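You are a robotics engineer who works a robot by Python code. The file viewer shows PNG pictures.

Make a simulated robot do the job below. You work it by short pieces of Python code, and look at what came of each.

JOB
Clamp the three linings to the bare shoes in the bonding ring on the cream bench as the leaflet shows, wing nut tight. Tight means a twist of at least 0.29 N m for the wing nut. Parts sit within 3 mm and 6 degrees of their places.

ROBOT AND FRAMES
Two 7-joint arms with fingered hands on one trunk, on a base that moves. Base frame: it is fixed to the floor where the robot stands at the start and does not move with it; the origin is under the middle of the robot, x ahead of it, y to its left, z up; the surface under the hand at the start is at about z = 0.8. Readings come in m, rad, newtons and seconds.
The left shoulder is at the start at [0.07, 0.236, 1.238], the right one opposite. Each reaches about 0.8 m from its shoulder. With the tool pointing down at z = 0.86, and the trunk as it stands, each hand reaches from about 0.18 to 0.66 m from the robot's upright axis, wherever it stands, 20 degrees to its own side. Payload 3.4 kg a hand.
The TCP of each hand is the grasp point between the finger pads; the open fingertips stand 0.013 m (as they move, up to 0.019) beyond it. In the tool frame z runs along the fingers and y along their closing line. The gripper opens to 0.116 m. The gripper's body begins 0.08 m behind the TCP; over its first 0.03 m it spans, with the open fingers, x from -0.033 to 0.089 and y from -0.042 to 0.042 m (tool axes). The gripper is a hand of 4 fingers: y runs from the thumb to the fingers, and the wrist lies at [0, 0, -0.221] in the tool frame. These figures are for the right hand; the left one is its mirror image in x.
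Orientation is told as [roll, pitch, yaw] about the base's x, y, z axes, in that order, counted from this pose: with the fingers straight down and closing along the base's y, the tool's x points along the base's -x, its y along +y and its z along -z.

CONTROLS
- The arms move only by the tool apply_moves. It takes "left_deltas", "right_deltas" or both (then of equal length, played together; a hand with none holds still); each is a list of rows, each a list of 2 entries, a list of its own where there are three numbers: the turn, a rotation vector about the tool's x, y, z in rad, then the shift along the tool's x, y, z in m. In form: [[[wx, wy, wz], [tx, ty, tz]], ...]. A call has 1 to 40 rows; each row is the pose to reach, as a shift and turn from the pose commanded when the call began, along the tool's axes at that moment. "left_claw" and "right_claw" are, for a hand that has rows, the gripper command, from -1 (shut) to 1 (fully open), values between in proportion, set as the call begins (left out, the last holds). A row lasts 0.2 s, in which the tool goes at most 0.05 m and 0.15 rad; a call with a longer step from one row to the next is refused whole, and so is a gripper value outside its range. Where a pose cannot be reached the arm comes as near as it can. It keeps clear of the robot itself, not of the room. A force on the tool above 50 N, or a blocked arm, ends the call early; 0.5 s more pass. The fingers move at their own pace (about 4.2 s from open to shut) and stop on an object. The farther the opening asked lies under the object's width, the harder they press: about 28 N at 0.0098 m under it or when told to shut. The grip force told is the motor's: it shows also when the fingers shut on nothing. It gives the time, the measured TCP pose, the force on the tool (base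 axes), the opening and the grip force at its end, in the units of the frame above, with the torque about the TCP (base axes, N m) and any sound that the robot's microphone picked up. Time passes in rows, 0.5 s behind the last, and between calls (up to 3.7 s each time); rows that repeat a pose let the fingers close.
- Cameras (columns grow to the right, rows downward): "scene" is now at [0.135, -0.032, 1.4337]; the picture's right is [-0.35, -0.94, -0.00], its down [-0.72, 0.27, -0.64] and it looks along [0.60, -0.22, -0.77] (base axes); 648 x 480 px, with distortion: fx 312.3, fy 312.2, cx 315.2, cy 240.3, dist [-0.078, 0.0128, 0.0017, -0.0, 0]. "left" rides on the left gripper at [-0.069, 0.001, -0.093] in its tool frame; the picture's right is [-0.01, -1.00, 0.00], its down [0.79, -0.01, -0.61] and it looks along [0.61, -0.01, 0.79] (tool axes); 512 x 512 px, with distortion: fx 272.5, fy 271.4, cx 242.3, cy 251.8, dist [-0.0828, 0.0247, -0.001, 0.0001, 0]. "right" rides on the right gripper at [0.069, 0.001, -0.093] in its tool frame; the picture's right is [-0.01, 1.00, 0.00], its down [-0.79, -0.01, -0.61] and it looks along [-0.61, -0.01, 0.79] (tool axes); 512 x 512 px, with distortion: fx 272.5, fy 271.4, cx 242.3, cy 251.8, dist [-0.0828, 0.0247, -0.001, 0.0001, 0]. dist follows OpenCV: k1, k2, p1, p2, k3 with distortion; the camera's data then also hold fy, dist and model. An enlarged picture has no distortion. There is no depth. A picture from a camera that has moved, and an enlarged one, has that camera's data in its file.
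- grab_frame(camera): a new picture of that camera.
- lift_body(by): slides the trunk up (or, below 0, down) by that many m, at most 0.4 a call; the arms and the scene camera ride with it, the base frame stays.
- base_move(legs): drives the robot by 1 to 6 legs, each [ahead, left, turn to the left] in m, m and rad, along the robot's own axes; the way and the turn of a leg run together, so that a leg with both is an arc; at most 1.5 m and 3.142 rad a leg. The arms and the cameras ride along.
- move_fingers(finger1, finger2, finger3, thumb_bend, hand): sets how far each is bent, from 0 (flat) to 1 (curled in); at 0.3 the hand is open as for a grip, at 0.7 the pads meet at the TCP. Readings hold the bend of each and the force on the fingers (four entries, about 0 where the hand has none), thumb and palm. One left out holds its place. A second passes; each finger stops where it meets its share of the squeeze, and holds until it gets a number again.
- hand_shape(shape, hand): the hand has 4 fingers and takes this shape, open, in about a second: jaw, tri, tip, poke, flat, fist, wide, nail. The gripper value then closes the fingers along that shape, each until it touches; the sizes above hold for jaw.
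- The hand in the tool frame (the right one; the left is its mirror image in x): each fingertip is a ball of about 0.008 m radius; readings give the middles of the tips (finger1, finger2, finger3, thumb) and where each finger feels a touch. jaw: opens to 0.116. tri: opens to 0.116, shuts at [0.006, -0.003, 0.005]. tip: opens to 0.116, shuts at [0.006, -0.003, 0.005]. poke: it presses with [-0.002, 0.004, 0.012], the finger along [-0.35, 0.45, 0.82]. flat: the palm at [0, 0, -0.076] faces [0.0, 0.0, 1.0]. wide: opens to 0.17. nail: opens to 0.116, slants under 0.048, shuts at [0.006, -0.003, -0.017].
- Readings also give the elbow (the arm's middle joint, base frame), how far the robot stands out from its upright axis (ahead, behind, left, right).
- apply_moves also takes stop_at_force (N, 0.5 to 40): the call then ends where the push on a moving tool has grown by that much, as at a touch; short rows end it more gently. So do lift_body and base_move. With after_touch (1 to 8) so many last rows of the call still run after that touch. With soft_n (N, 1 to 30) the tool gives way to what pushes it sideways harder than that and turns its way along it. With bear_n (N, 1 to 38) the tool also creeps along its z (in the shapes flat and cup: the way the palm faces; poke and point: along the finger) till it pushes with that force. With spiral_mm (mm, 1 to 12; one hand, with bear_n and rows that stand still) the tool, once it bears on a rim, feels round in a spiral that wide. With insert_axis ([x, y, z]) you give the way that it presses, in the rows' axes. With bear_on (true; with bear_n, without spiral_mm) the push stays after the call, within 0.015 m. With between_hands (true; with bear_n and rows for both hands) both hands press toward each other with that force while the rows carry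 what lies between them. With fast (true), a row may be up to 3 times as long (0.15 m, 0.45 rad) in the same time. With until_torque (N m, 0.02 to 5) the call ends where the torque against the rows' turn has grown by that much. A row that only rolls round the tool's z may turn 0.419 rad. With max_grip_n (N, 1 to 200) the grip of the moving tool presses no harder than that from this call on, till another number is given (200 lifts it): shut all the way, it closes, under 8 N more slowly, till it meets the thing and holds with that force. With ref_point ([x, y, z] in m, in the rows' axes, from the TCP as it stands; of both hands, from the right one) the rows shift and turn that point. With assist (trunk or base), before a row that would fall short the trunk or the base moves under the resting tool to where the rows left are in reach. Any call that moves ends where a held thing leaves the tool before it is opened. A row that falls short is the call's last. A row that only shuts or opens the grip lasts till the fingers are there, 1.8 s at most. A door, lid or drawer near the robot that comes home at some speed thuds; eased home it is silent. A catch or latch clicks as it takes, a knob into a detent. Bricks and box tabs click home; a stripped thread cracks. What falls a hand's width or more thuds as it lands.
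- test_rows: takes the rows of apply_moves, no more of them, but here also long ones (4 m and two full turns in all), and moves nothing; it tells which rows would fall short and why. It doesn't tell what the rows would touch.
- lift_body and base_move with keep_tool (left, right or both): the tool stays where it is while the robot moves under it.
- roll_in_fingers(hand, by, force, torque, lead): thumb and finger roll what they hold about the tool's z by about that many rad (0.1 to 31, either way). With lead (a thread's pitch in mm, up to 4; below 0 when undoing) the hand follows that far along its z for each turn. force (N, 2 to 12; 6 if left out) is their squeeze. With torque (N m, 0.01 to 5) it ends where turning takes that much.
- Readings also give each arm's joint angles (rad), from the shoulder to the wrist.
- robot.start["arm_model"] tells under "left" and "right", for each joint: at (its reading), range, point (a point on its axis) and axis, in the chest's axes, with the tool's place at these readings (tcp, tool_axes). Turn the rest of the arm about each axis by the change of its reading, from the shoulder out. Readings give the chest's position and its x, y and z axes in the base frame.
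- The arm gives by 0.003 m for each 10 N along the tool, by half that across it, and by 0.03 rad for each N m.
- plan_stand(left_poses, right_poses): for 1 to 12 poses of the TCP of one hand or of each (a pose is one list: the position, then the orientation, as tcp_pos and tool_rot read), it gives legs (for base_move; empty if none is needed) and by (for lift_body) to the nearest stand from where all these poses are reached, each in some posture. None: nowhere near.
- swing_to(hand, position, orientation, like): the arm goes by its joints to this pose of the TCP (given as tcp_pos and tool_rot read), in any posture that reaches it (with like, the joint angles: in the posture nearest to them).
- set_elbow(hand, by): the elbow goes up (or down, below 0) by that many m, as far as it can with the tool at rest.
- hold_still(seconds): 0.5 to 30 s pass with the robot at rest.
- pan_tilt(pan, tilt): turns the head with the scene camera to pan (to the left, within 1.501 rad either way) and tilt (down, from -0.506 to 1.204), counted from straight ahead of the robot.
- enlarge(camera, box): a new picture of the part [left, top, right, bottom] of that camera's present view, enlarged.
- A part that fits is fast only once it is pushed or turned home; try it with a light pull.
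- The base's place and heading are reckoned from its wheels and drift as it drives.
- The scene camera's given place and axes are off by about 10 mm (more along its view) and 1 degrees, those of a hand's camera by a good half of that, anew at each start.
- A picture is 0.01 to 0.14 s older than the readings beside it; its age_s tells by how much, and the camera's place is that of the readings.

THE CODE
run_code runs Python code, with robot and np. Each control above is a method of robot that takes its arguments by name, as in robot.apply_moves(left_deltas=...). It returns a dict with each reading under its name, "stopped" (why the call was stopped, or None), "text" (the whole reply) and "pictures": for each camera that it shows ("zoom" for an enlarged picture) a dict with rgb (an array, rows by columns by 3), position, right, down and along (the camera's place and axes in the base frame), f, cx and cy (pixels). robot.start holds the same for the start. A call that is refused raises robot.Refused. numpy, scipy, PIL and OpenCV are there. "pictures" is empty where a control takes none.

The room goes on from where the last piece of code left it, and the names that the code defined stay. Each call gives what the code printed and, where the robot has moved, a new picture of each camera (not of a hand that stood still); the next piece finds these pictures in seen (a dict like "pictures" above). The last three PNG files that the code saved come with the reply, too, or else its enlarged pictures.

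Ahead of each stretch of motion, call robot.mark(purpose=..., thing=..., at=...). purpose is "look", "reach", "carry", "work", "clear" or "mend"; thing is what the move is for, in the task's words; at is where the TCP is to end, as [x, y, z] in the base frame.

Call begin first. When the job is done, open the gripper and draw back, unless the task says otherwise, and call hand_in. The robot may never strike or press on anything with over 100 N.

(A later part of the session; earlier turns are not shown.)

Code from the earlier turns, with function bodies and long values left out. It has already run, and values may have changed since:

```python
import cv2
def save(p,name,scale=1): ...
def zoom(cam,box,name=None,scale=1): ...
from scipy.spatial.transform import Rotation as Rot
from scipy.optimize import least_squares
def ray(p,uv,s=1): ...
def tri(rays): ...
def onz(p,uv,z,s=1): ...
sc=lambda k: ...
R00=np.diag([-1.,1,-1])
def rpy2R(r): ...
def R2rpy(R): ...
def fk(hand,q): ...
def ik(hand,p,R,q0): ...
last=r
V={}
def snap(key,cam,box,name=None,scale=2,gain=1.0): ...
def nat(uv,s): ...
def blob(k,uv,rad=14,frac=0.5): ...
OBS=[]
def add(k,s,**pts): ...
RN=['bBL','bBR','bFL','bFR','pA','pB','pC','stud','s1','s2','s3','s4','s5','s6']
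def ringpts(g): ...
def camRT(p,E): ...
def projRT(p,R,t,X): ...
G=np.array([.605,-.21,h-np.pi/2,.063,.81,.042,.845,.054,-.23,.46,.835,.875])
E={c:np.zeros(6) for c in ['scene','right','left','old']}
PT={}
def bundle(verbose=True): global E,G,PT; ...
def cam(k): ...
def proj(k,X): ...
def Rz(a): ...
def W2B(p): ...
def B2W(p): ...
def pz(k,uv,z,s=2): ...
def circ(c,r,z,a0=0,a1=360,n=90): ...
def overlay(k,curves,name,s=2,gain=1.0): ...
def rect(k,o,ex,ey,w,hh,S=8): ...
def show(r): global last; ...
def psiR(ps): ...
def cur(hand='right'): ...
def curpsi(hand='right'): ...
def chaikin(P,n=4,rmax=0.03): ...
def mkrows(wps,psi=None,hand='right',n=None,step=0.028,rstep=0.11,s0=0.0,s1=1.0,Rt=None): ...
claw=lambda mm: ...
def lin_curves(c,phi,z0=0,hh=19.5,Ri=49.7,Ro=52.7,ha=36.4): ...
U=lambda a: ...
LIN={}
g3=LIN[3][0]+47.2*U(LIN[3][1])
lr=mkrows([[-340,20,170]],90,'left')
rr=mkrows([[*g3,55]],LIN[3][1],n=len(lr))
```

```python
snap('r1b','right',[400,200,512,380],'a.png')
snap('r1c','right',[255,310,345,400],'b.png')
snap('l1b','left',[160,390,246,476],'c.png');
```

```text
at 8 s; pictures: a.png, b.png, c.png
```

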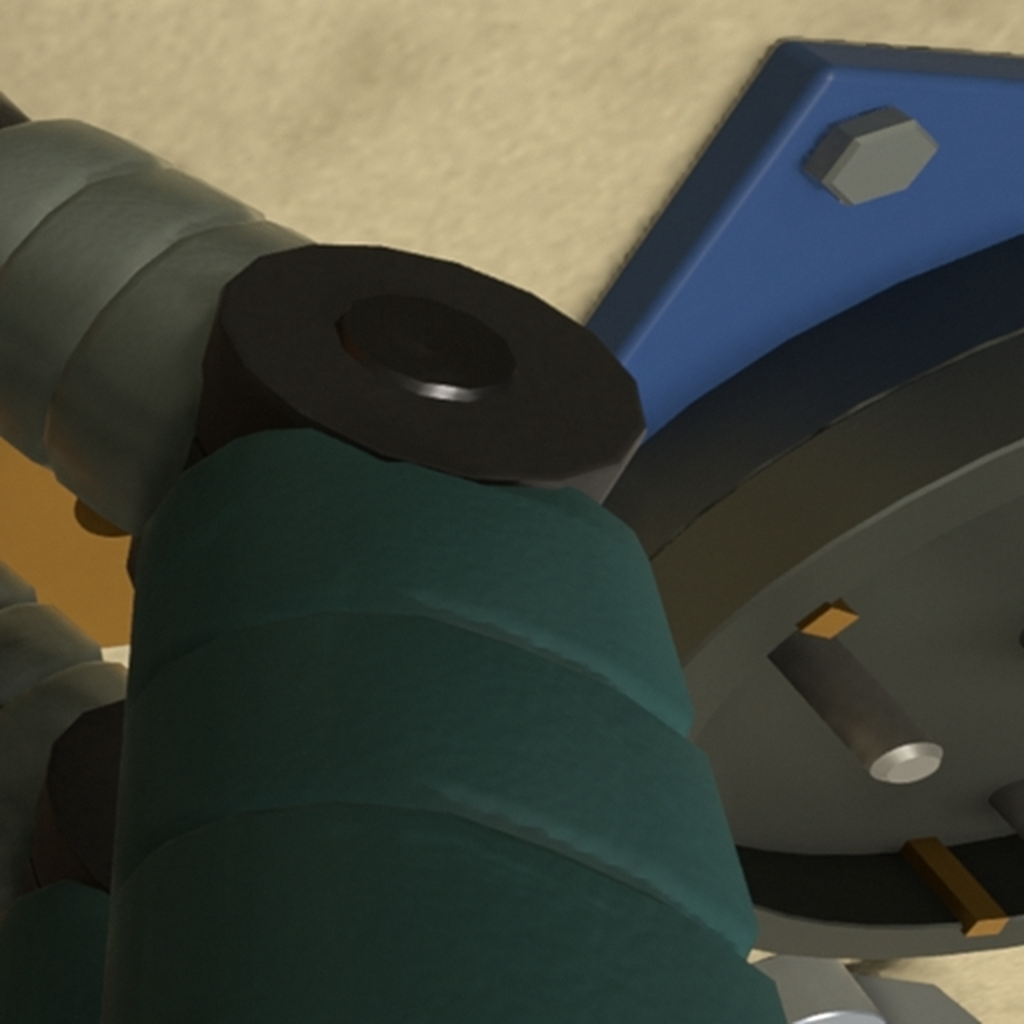

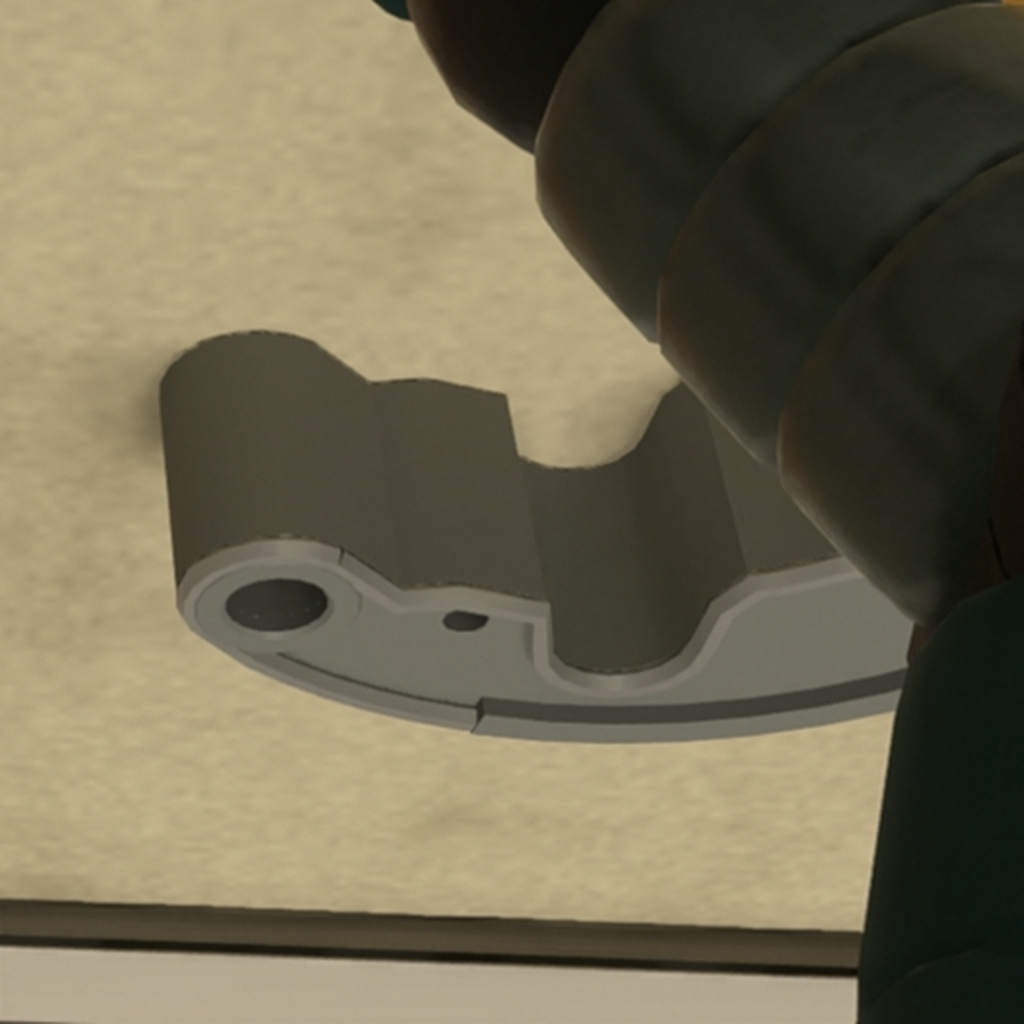

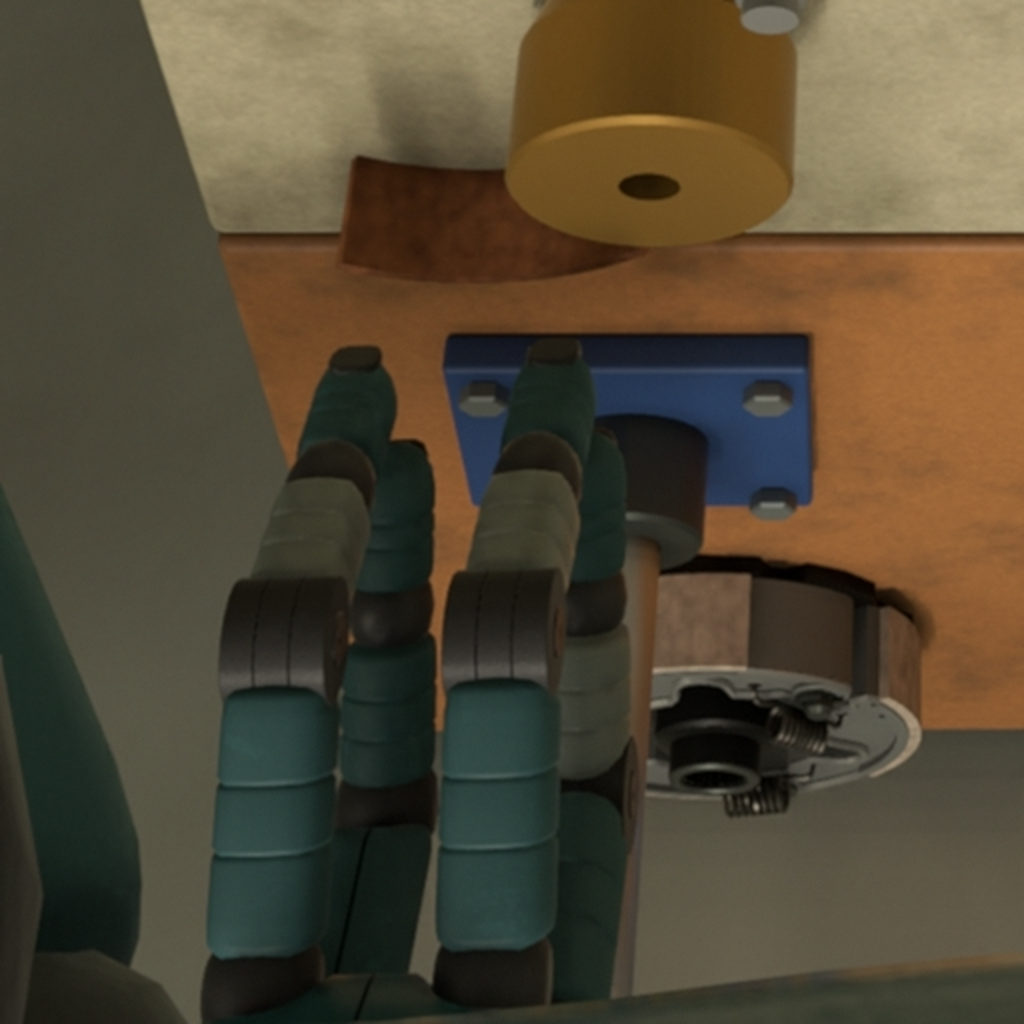

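```python
add('r1a',2,L3fb=(533,114),L3ft=(541,184),L3bt=(542,752),L3bb=(537,643))
add('r1b',2,bFR=(880,163),s1=(829,622),pB=(909,766),s3=(986,926))
add('r1c',2,sh3h=(277,605),sh3a=(465,621))
add('l1a',2,bFL=(244,123),bBL=(804,126),pC=(358,364),pA=(685,365),stud=(518,534),s5=(347,279),s6=(296,358),s4=(656,260),s3=(745,332),s1=(480,477),s2=(623,468),cone=(440,642),sh3h=(817,634))
for k in V:
    V[k]['grp']=None
for k,g in [('r1a','r1'),('r1b','r1'),('r1c','r1'),('l1a','l1'),('l1b','l1'),('r_ring','r0'),('r_R','r0'),('l_ring','l0'),('l_R','l0'),('l_B','l0'),('l_L','l0'),('o_r1','or'),('o_l1','ol')]: V[k]['grp']=g
for k in ['r1a','r1b','r1c']: V[k]['sig']=0.9
TIPS=[]
def addtips(k,s,pts):
    ft=np.array(last['right_fingertips'])
    for i,l in pts.items():
        for uv in l: TIPS.append((k,ft[i],nat(uv,s)))
addtips('r1a',2,{3:[(294,465),(178,367),(260,396)],0:[(631,462),(750,358),(665,388)],2:[(333,853),(250,768),(310,791)],1:[(608,850),(690,765),(632,788)]})
DG={}
def camRT(p,E,DG_=None):
    DG_=DG if DG_ is None else DG_
    if 'Rn' not in p:
        R=np.array([p['right'],p['down'],p['along']]).T;u,_,vt=np.linalg.svd(R);p['Rn']=u@vt
    R=p['Rn'];e=E[p['cam']];t=np.array(p['position'])+R@e[3:];c0=t+R[:,2]*.115;R=R@cv2.Rodrigues(e[:3])[0]
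    if p.get('grp') in DG_:
        d=DG_[p['grp']];Q=cv2.Rodrigues(d[:3])[0];R=Q@R;t=Q@(t-c0)+c0+d[3:]
    if p.get('old'):
        o=E['old'];Q=cv2.Rodrigues(o[:3])[0];c0=np.array([0,0,1.2]);R=Q@R;t=Q@(t-c0)+c0+o[3:]
    return R,t
def bundle(verbose=True):
    global G,E,PT,DG
    names=sorted({n for k,n,q in OBS if n not in RN and len({V[kk]['grp'] or kk for kk,m,_ in OBS if m==n})>1})
    for n in names:
        if n not in PT: PT[n]=tri([ray(cam(k),q) for k,m,q in OBS if m==n])[0]
    ks=sorted({k for k,_,_ in OBS});grp={k:[(n,q) for kk,n,q in OBS if kk==k and (n in names or n in RN)] for k in ks};ks=[k for k in ks if grp[k]]
    gs=sorted({V[k]['grp'] for k in ks if V[k]['grp']});o2=36+3*len(names);CS=['scene','right','left','old']
    def un(x): return x[:12],{c:x[12+6*i:18+6*i] for i,c in enumerate(CS)},{n:x[36+3*i:39+3*i] for i,n in enumerate(names)},{g:x[o2+6*i:o2+6*i+6] for i,g in enumerate(gs)}
    TP=[(k,V[k]['tcp']+rpy2R(V[k]['rot'])@ft,q) for k,ft,q in TIPS]
    def f(x,det=False):
        g,e,pt,dg=un(x);pt={**pt,**ringpts(g)};o=[];dd={}
        for k in ks:
            r_=projRT(V[k],*camRT(V[k],e,dg),np.array([pt[n] for n,_ in grp[k]]))-np.array([q for _,q in grp[k]]);o.append(r_.ravel()/V[k].get('sig',.5));dd[k]=r_
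        tt=[]
        for k,X,q in TP:
            R,t=camRT(V[k],e,{});d=R@np.r_[(q-[V[k]['cx'],V[k]['cy']])/V[k]['f'],1];d/=np.linalg.norm(d);w=X-t;tt.append(np.sqrt(w@w-(w@d)**2)-x[-1])
        dd['tips']=np.array(tt)*1000
        if det: return dd
        o+=[np.array(tt)/.0005,[(x[-1]-.008)/.0003],e['scene']/np.r_[[.012]*3,.006,.006,.01],e['right']/np.r_[[.007]*3,.0035,.0035,.005],e['left']/np.r_[[.007]*3,.0035,.0035,.005],e['old']/np.r_[.001,.001,.01,.005,.005,.0005]]+[d/np.r_[[.003]*3,[.0008]*3] for d in dg.values()]
        return np.concatenate(o)
    x0=np.concatenate([G]+[E[c] for c in CS]+[PT[n] for n in names]+[DG.get(g,np.zeros(6)) for g in gs]+[[.008]])
    s=least_squares(f,x0,x_scale=.001,loss='soft_l1',f_scale=2,max_nfev=25);G,E,pt,dg=un(s.x);PT.update(pt);DG.update(dg)
    if verbose:
        print('G',G,'tipR',s.x[-1]);[print(c,E[c]*1000) for c in E];[print(g,(dg[g]*1000).round(1)) for g in dg]
        print({k:round(float(np.sqrt((v**2).mean())),2) for k,v in f(s.x,True).items()})
import time;t0=time.time();bundle();print(time.time()-t0)
for n in PT: print(n,B2W(PT[n]).round(1))
```

```text
G [ 0.602  -0.2173 -1.9408  0.0612  0.8142  0.0411  0.8462  0.052  -0.2313  0.4581  0.8355  0.8726] tipR 0.007860037754644267
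scene [-16.5828  -4.9594   4.7853  10.7011  -9.2867  -7.9892]
right [ 6.6385 -2.893   1.3797  0.0526 -1.525  -1.7252]
left [-1.8066 10.2047 -8.0313 -4.1262 -1.6576 -2.9589]
old [-0.6394  1.0144 -2.259   1.6273  0.4019  0.0603]
l0 [ 1.3 -0.3 -0.8  0.2  0.3 -0.1]
l1 [-1.1 -0.8  1.1 -0.1 -0.1  0. ]
ol [-0.8 -0.4  2.   0.1 -0.2  0.1]
or [ 1.6 -2.2 -1.2  1.1 -0.3 -0.3]
r0 [-2.   1.7 -0.4 -0.6 -0.1 -0. ]
r1 [ 1.8  2.1  0.1 -0.4  0.9  0.2]
{'l1a': 0.28, 'l_B': 0.83, 'l_L': 0.22, 'l_R': 0.16, 'l_ring': 0.18, 'o_B': 0.51, 'o_L': 0.27, 'o_R': 0.38, 'o_l1': 0.13, 'o_r1': 0.35, 'o_ring': 0.4, 'r1a': 0.53, 'r1b': 0.69, 'r1c': 0.36, 'r_R': 0.28, 'r_ring': 0.22, 's_B': 0.24, 's_R': 0.32, 's_ring': 0.27, 'tips': 0.25}
2.848557472229004
L1lt [-165.9  138.    22.5]
L1rt [-105.5  140.9   22.7]
L2lt [-11.4 135.2  22.5]
L2rt [ 47.3 148.2  22.4]
L3bt [203.5 -31.   22.5]
L3fb [210.1 -90.8   2.7]
L3ft [210.  -90.9  21.9]
cone [140.6 -25.7  36.4]
nut [-56.9 124.7  14.6]
sh1a [-177.7  -24.2   21.2]
sh1b [-171.   -63.1   21.1]
sh1c [-181.8  -64.8   21.1]
sh1h [-172.5   -8.8   22.2]
sh2a [-135.4   48.5   21.1]
sh2b [-133.2   88.    21. ]
sh2c [-122.2   87.2   21. ]
sh2h [-144.    34.9   22.3]
sh3a [154.4  84.2  20.8]
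sh3b [116.8  72.4  20.8]
sh3c [113.6  82.8  20.9]
sh3h [170.3  81.1  22.1]
L3bb [203.2 -31.    2.5]
at 8 s; pictures: none, as the robot has not moved
```

```python
OFF=np.zeros(6)   # true tool pose minus reading, from the latest hand view
def cur(hand='right'):
    p,R=np.array(last[hand+'_tcp_pos']),rpy2R(last[hand+'_tool_rot'])
    if hand=='right': p=p+OFF[3:];R=Rot.from_rotvec(OFF[:3]).as_matrix()@R
    return p,R
for n,a,b in [(1,'L1rt','L1lt'),(2,'L2lt','L2rt'),(3,'L3ft','L3bt')]:
    a,b=B2W(PT[a])[:2],B2W(PT[b])[:2];d=b-a;phi=(np.degrees(np.arctan2(d[1],d[0]))-90)%360;LIN[n]=((a+b)/2-41.3*U(phi),phi)
OFF=DG['r1'].copy();g3=LIN[3][0]+47.2*U(LIN[3][1]);print(g3,LIN[3][1])
def go(wps,psi=None,opening=None,n=None,step=0.028,s0=0.,s1=1.,Rt=None,**kw):
    rows=mkrows(wps,psi,n=n,step=step,s0=s0,s1=s1,Rt=Rt)
    if opening is not None: kw['right_claw']=claw(opening)
    show(robot.apply_moves(right_deltas=rows,**kw));print('true W',B2W(cur()[0]).round(1),'aim',np.round(wps[-1],1))
STILL=[[0,0,0],[0,0,0]]
robot.mark(purpose='reach',thing='first lining',at=W2B([*g3,23]).tolist())
go([[*g3,23]],LIN[3][1],n=5)
if np.linalg.norm(B2W(cur()[0])-[*g3,23])<1.5:
    show(robot.apply_moves(right_deltas=[STILL],right_claw=-1,max_grip_n=10))
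snap('r2a','right',[160,130,340,330],'a.png');snap('l2b','left',[160,375,246,461],'b.png');
```

```text
[212.6364 -60.3109] 6.2156145206073745
stopped: None | t 9.0
tcpW [212.4 -61.3  23.7] rot [-0.001, -0.002, -0.259] psi 6.4
right_contact_force: [-0.1, 0.6, 0.4]
right_wrist_torque: [0.0, -0.01, -0.04]
right_opening: 0.0236
right_grasp_force: 0.1
right_shape: tri
right_bend: [0.62, 0.62, 0.62, 0.61]
right_finger forces: [0.1, 0.0, 0.0, 0.1, 0.1, 0.1]
right_fingertips: [[0.0188, 0.0196, 0.005], [-0.0188, 0.0196, 0.0049], [-0.0194, -0.0197, 0.0043], [0.0189, -0.0203, 0.0038]]
right_joint angles: [0.126, 1.536, -0.754, 1.984, -1.894, 1.014, 2.004]
right_elbow: [0.2105, -0.4068, 1.2115]
right joints allow a turn about the tool's z of: [0.873, -4.887]
true W [211.7 -61.9  23.9] aim [212.6 -60.3  23. ]
at 9 s; pictures: scene, right, a.png, b.png
```

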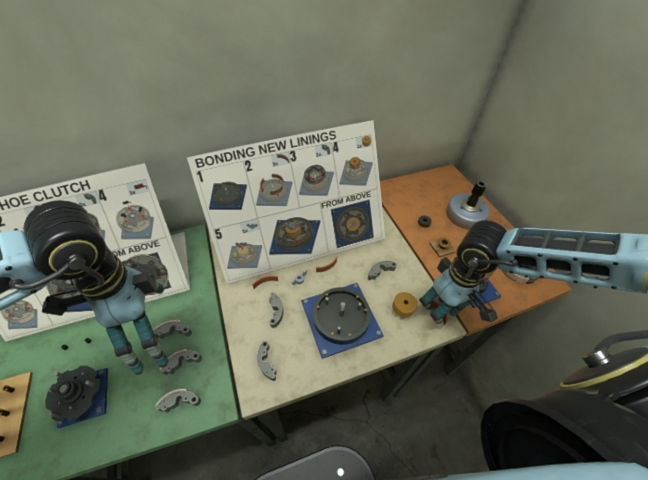

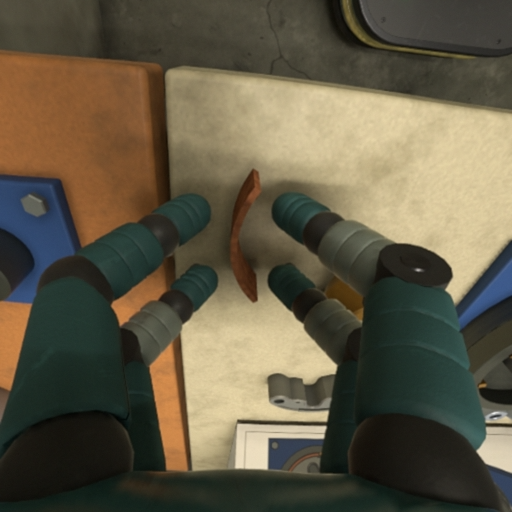

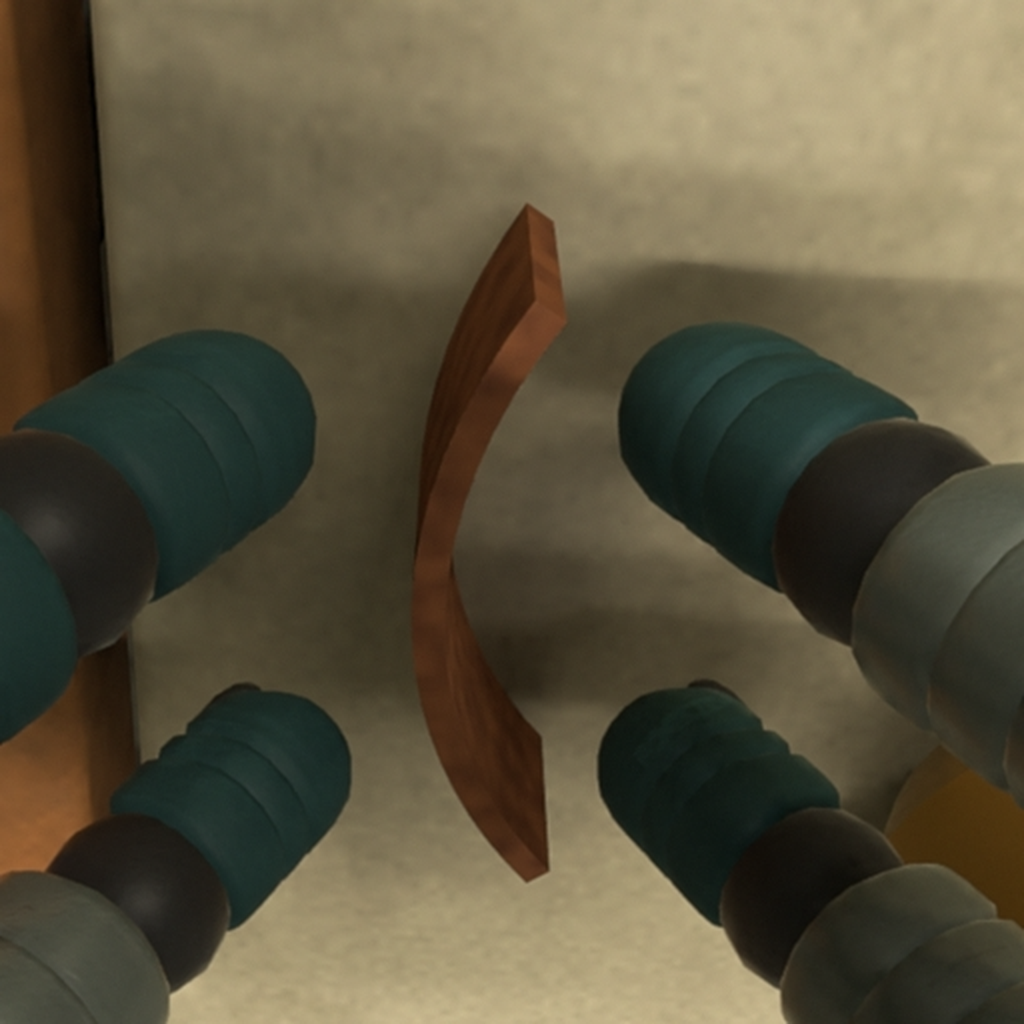

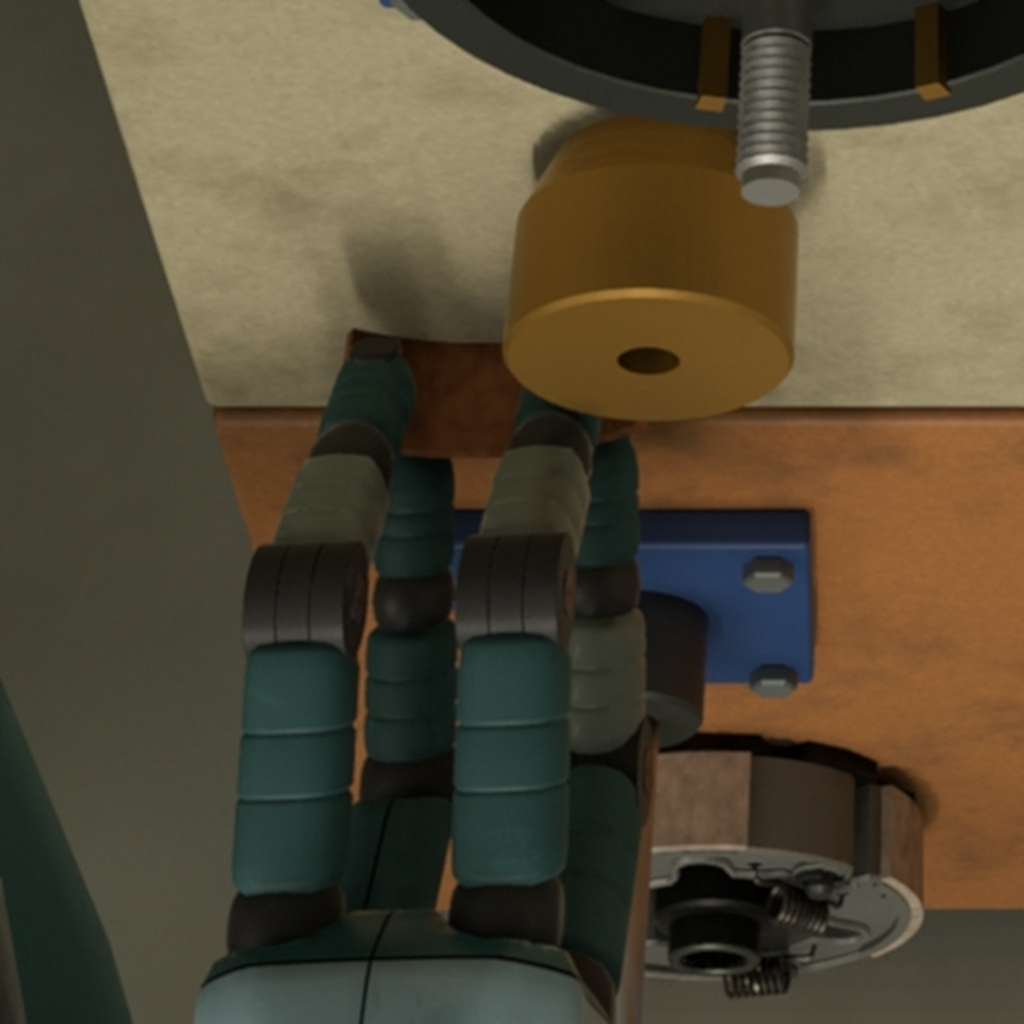

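```python
LD=dict(Ri=49.8,Ro=52.5,ha=36.1,H=19.8)
def linpt(n):
    a=LD['ha']*(1 if n[0]=='p' else -1);r=LD['Ro'] if n[2]=='o' else LD['Ri'];return np.r_[r*U(a),LD['H'] if n[1]=='t' else 0]
def fitpose(obs,x0,piv,tiltsig=0.05):
    # obs: (view, model point, pixel at scale 2); x = place of piv (W), yaw deg, tilt x,y
    piv=np.array(piv,float)
    def T(x): 
        R=Rot.from_rotvec([x[4],x[5],0]).as_matrix()@Rz(np.radians(x[3]));return R,x[:3]-R@piv
    def f(x):
        R,t=T(x);return np.r_[np.concatenate([(proj(k,W2B(R@m+t))[0]-nat(uv,2))/.7 for k,m,uv in obs]),x[4:]/tiltsig]
    s=least_squares(f,np.r_[x0,0,0],x_scale=[1,1,1,1,.02,.02]);R,t=T(s.x)
    print('fit piv',s.x[:3].round(1),'yaw',round(s.x[3],1),'tilt deg',np.degrees(s.x[4:]).round(1),'rms px',round(.7*np.sqrt((s.fun[:-2]**2).mean()),2),'origin',t.round(1))
    return R,t
def toolW(k):
    p,R=V[k]['tcp'],rpy2R(V[k]['rot']);d=DG.get(V[k].get('grp'),np.zeros(6))
    return Rz(-G[2])@Rot.from_rotvec(d[:3]).as_matrix()@R,B2W(p+d[3:])
def inhand(k,RT):
    Rt,pt=toolW(k);return Rt.T@RT[0],Rt.T@(RT[1]-pt)
o=[('r2a',linpt(n),uv) for n,uv in dict(mbo=(527,204),mbi=(554,222),mto=(536,301),mti=(566,320),pto=(527,882),pti=(549,870),pbi=(542,737)).items()]
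RT=fitpose(o,[*g3,18,6],[47.2,0,16],0.003);Rh,th=inhand('r2a',RT);print(Rh@[47.2,0,16]+th,th)
```

```text
fit piv [211.  -61.2  18.7] yaw 6.4 tilt deg [0. 0.] rms px 0.23 origin [164.1 -66.5   2.8]
[-0.1802  1.3856  4.9533] [-0.0921 48.6078 20.8872]
at 9 s; pictures: none, as the robot has not moved
```

```python
show(robot.apply_moves(right_deltas=[[[0,0,0],[0,0.001,0]]]*3,right_claw=-1,max_grip_n=10))
snap('r3a','right',[160,130,340,330],'a.png');
```

```text
stopped: None | t 10.2
tcpW [211.8 -60.2  25.5] rot [-0.001, -0.004, -0.257] psi 6.5
right_contact_force: [0.7, 0.9, 1.3]
right_mean force: [-0.18, 0.1, -0.04]
right_wrist_torque: [0.0, 0.01, -0.02]
right_opening: 0.0
right_grasp_force: 5.5
right_shape: tri
right_bend: [0.7, 0.69, 0.69, 0.7]
right_finger forces: [1.4, 1.3, 1.1, 0.1, 1.7, 0.0]
right_fingertips: [[0.0196, 0.0072, 0.0061], [-0.0188, 0.0089, 0.0058], [-0.0184, -0.0082, 0.006], [0.0189, -0.0095, 0.0052]]
right_touch: [[0.0212, 0.001, 0.0064], [-0.0221, 0.0023, 0.007], [-0.0159, -0.0028, 0.0058], [0.0165, -0.0028, 0.0044]]
right_joint angles: [0.129, 1.536, -0.75, 1.99, -1.894, 1.019, 2.007]
right_elbow: [0.2105, -0.4068, 1.2115]
right joints allow a turn about the tool's z of: [0.873, -4.887]
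at 10 s; pictures: scene, right, a.png
```

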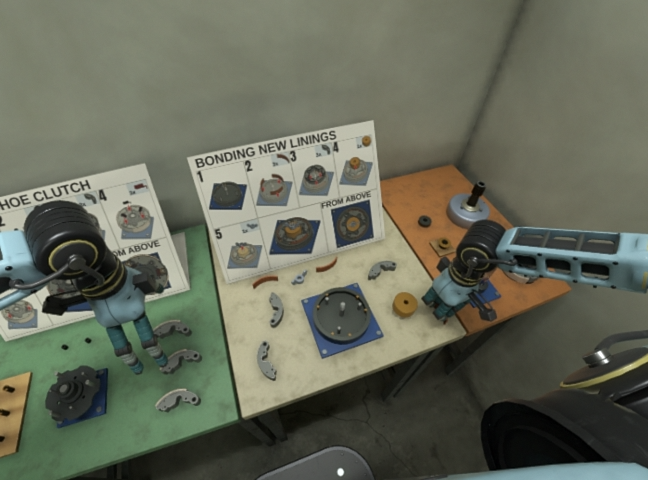

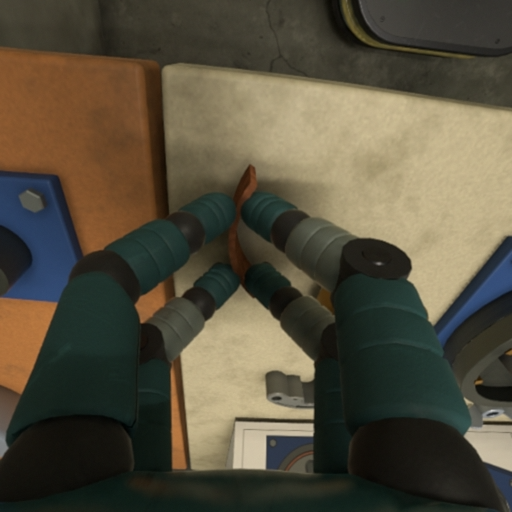

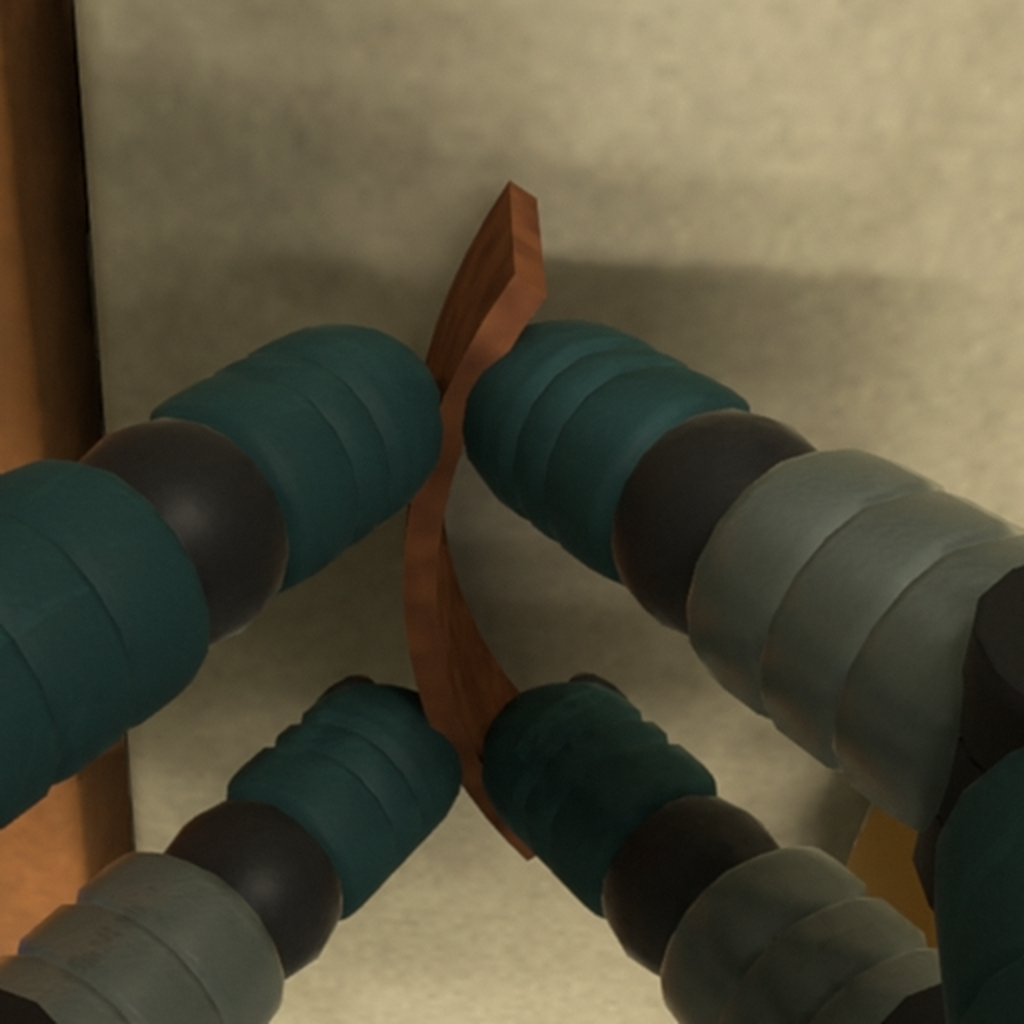

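```python
o=[('r3a',linpt(n),uv) for n,uv in dict(mbo=(510,181),mbi=(537,199),mto=(514,277),mti=(546,295),pto=(528,860)).items()]
RT=fitpose(o,[*g3,18,6],[47.2,0,16],0.03);Rh,th=inhand('r3a',RT);print(Rh@[47.2,0,16]+th,th)
OFF=np.zeros(6)
t3=46.3*U(66.5)
robot.mark(purpose='carry',thing='first lining',at=W2B([*t3,48]).tolist())
go([[211,-60,78],[*t3,80],[*t3,64]],66.5,s0=.1,s1=.9)
snap('r4a','right',[150,110,400,360],'a.png');snap('s4a','scene',[298,266,388,362],'b.png');snap('l4a','left',[175,318,285,435],'c.png');
```

```text
fit piv [212.  -60.6  18. ] yaw 7.9 tilt deg [-0.3  0.3] rms px 0.29 origin [165.1 -67.2   2.2]
[ 0.4368 -0.1385  7.5362] [ 1.7792 47.1533 23.2056]
stopped: None | t 12.9
tcpW [17.3 42.7 63. ] rot [0.001, 0.006, 0.787] psi 66.3
right_contact_force: [-0.9, 0.7, 0.2]
right_wrist_torque: [0.01, 0.0, -0.03]
right_opening: 0.0014
right_grasp_force: 9.3
right_shape: tri
right_bend: [0.72, 0.71, 0.71, 0.68]
right_finger forces: [0.0, 0.0, 0.1, 0.1, 0.0, 0.0]
right_fingertips: [[0.0194, 0.003, 0.0035], [-0.0189, 0.005, 0.0037], [-0.019, -0.0049, 0.0042], [0.019, -0.0073, 0.0033]]
right_joint angles: [0.627, 0.785, -0.892, 1.834, -2.187, 1.649, 1.234]
right_elbow: [0.3527, -0.3579, 1.079]
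right joints allow a turn about the tool's z of: [2.269, -4.363]
true W [17.3 42.7 63. ] aim [18.5 42.5 64. ]
at 13 s; pictures: scene, right, a.png, b.png, c.png
```

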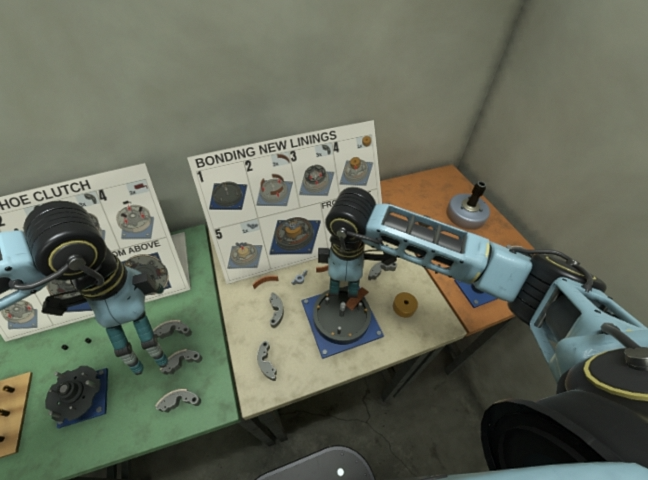

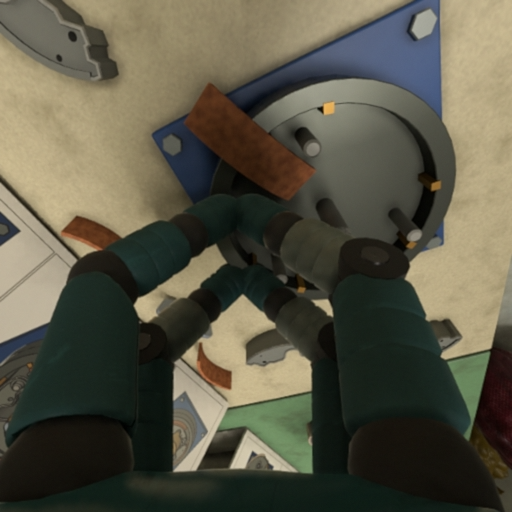

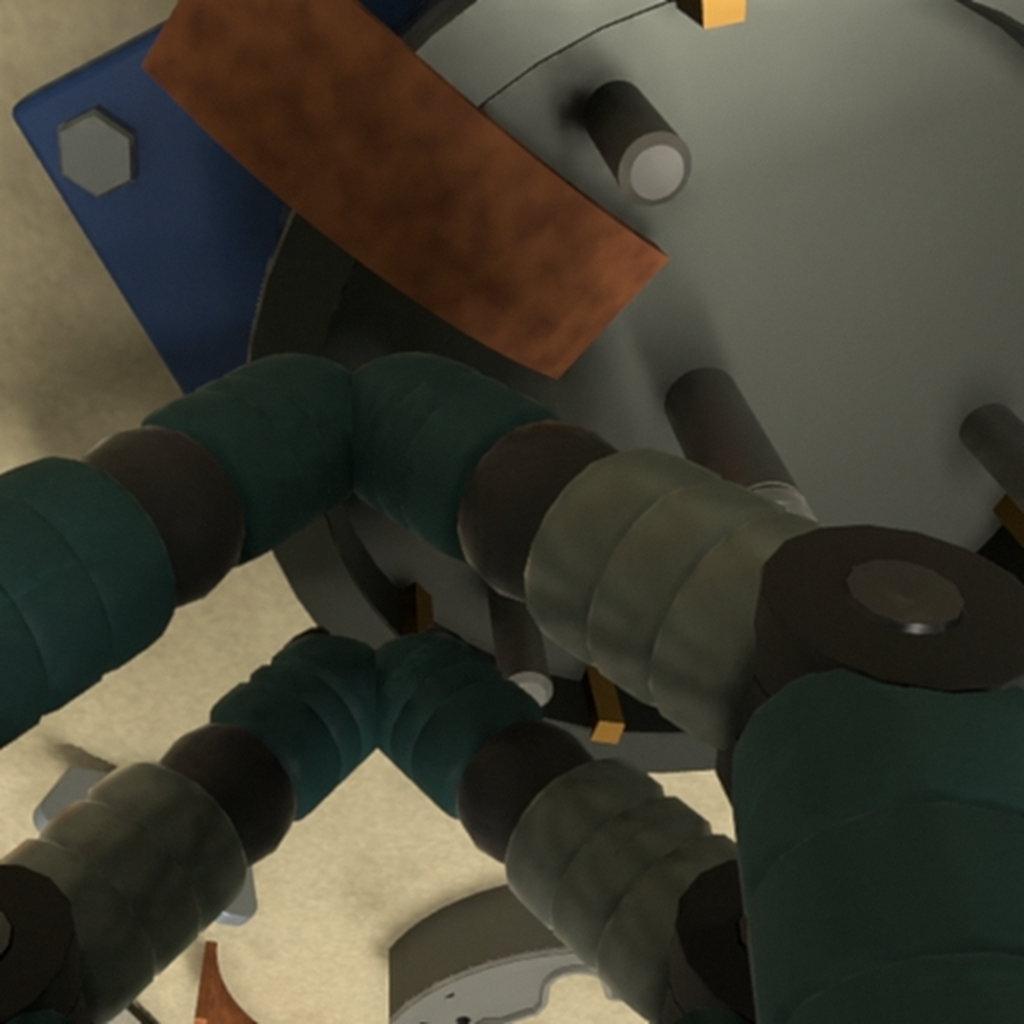

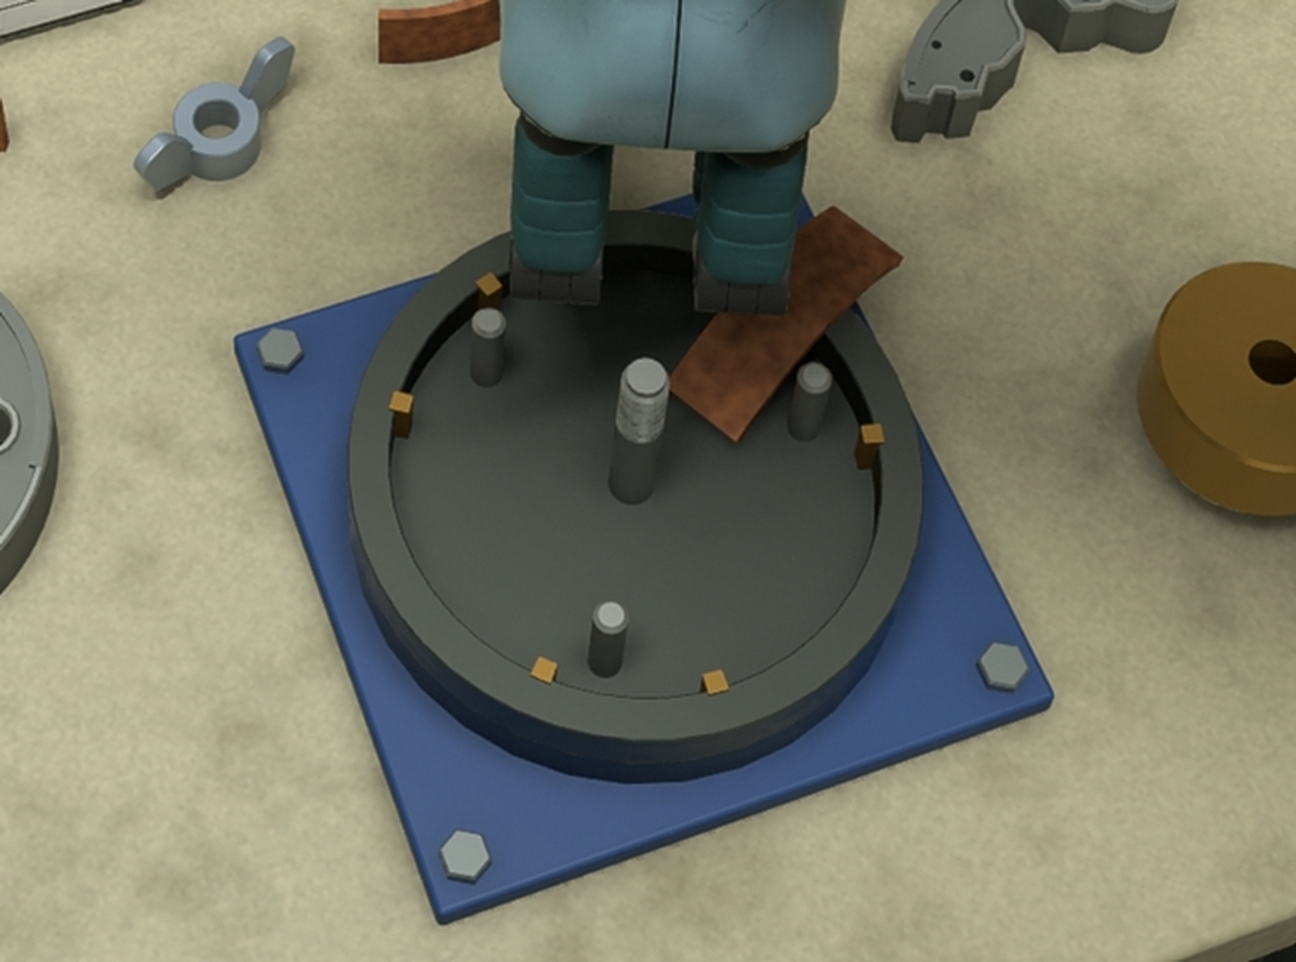

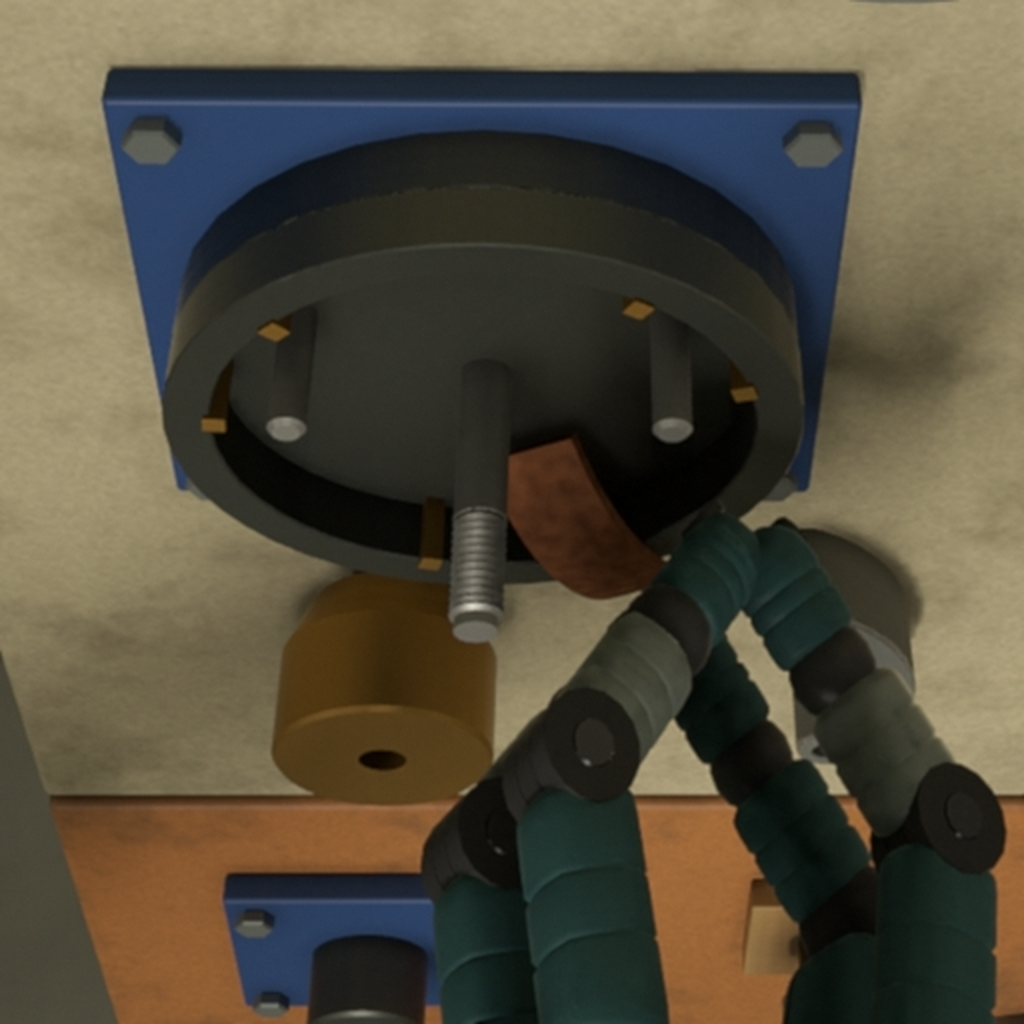

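```python
snap('r4b','right',[150,0,470,320],'a.png');snap('r4c','right',[170,65,340,235],'b.png');snap('s4b','scene',[330,280,384,326],'c.png');
```

```text
at 13 s; pictures: a.png, b.png, c.png
```

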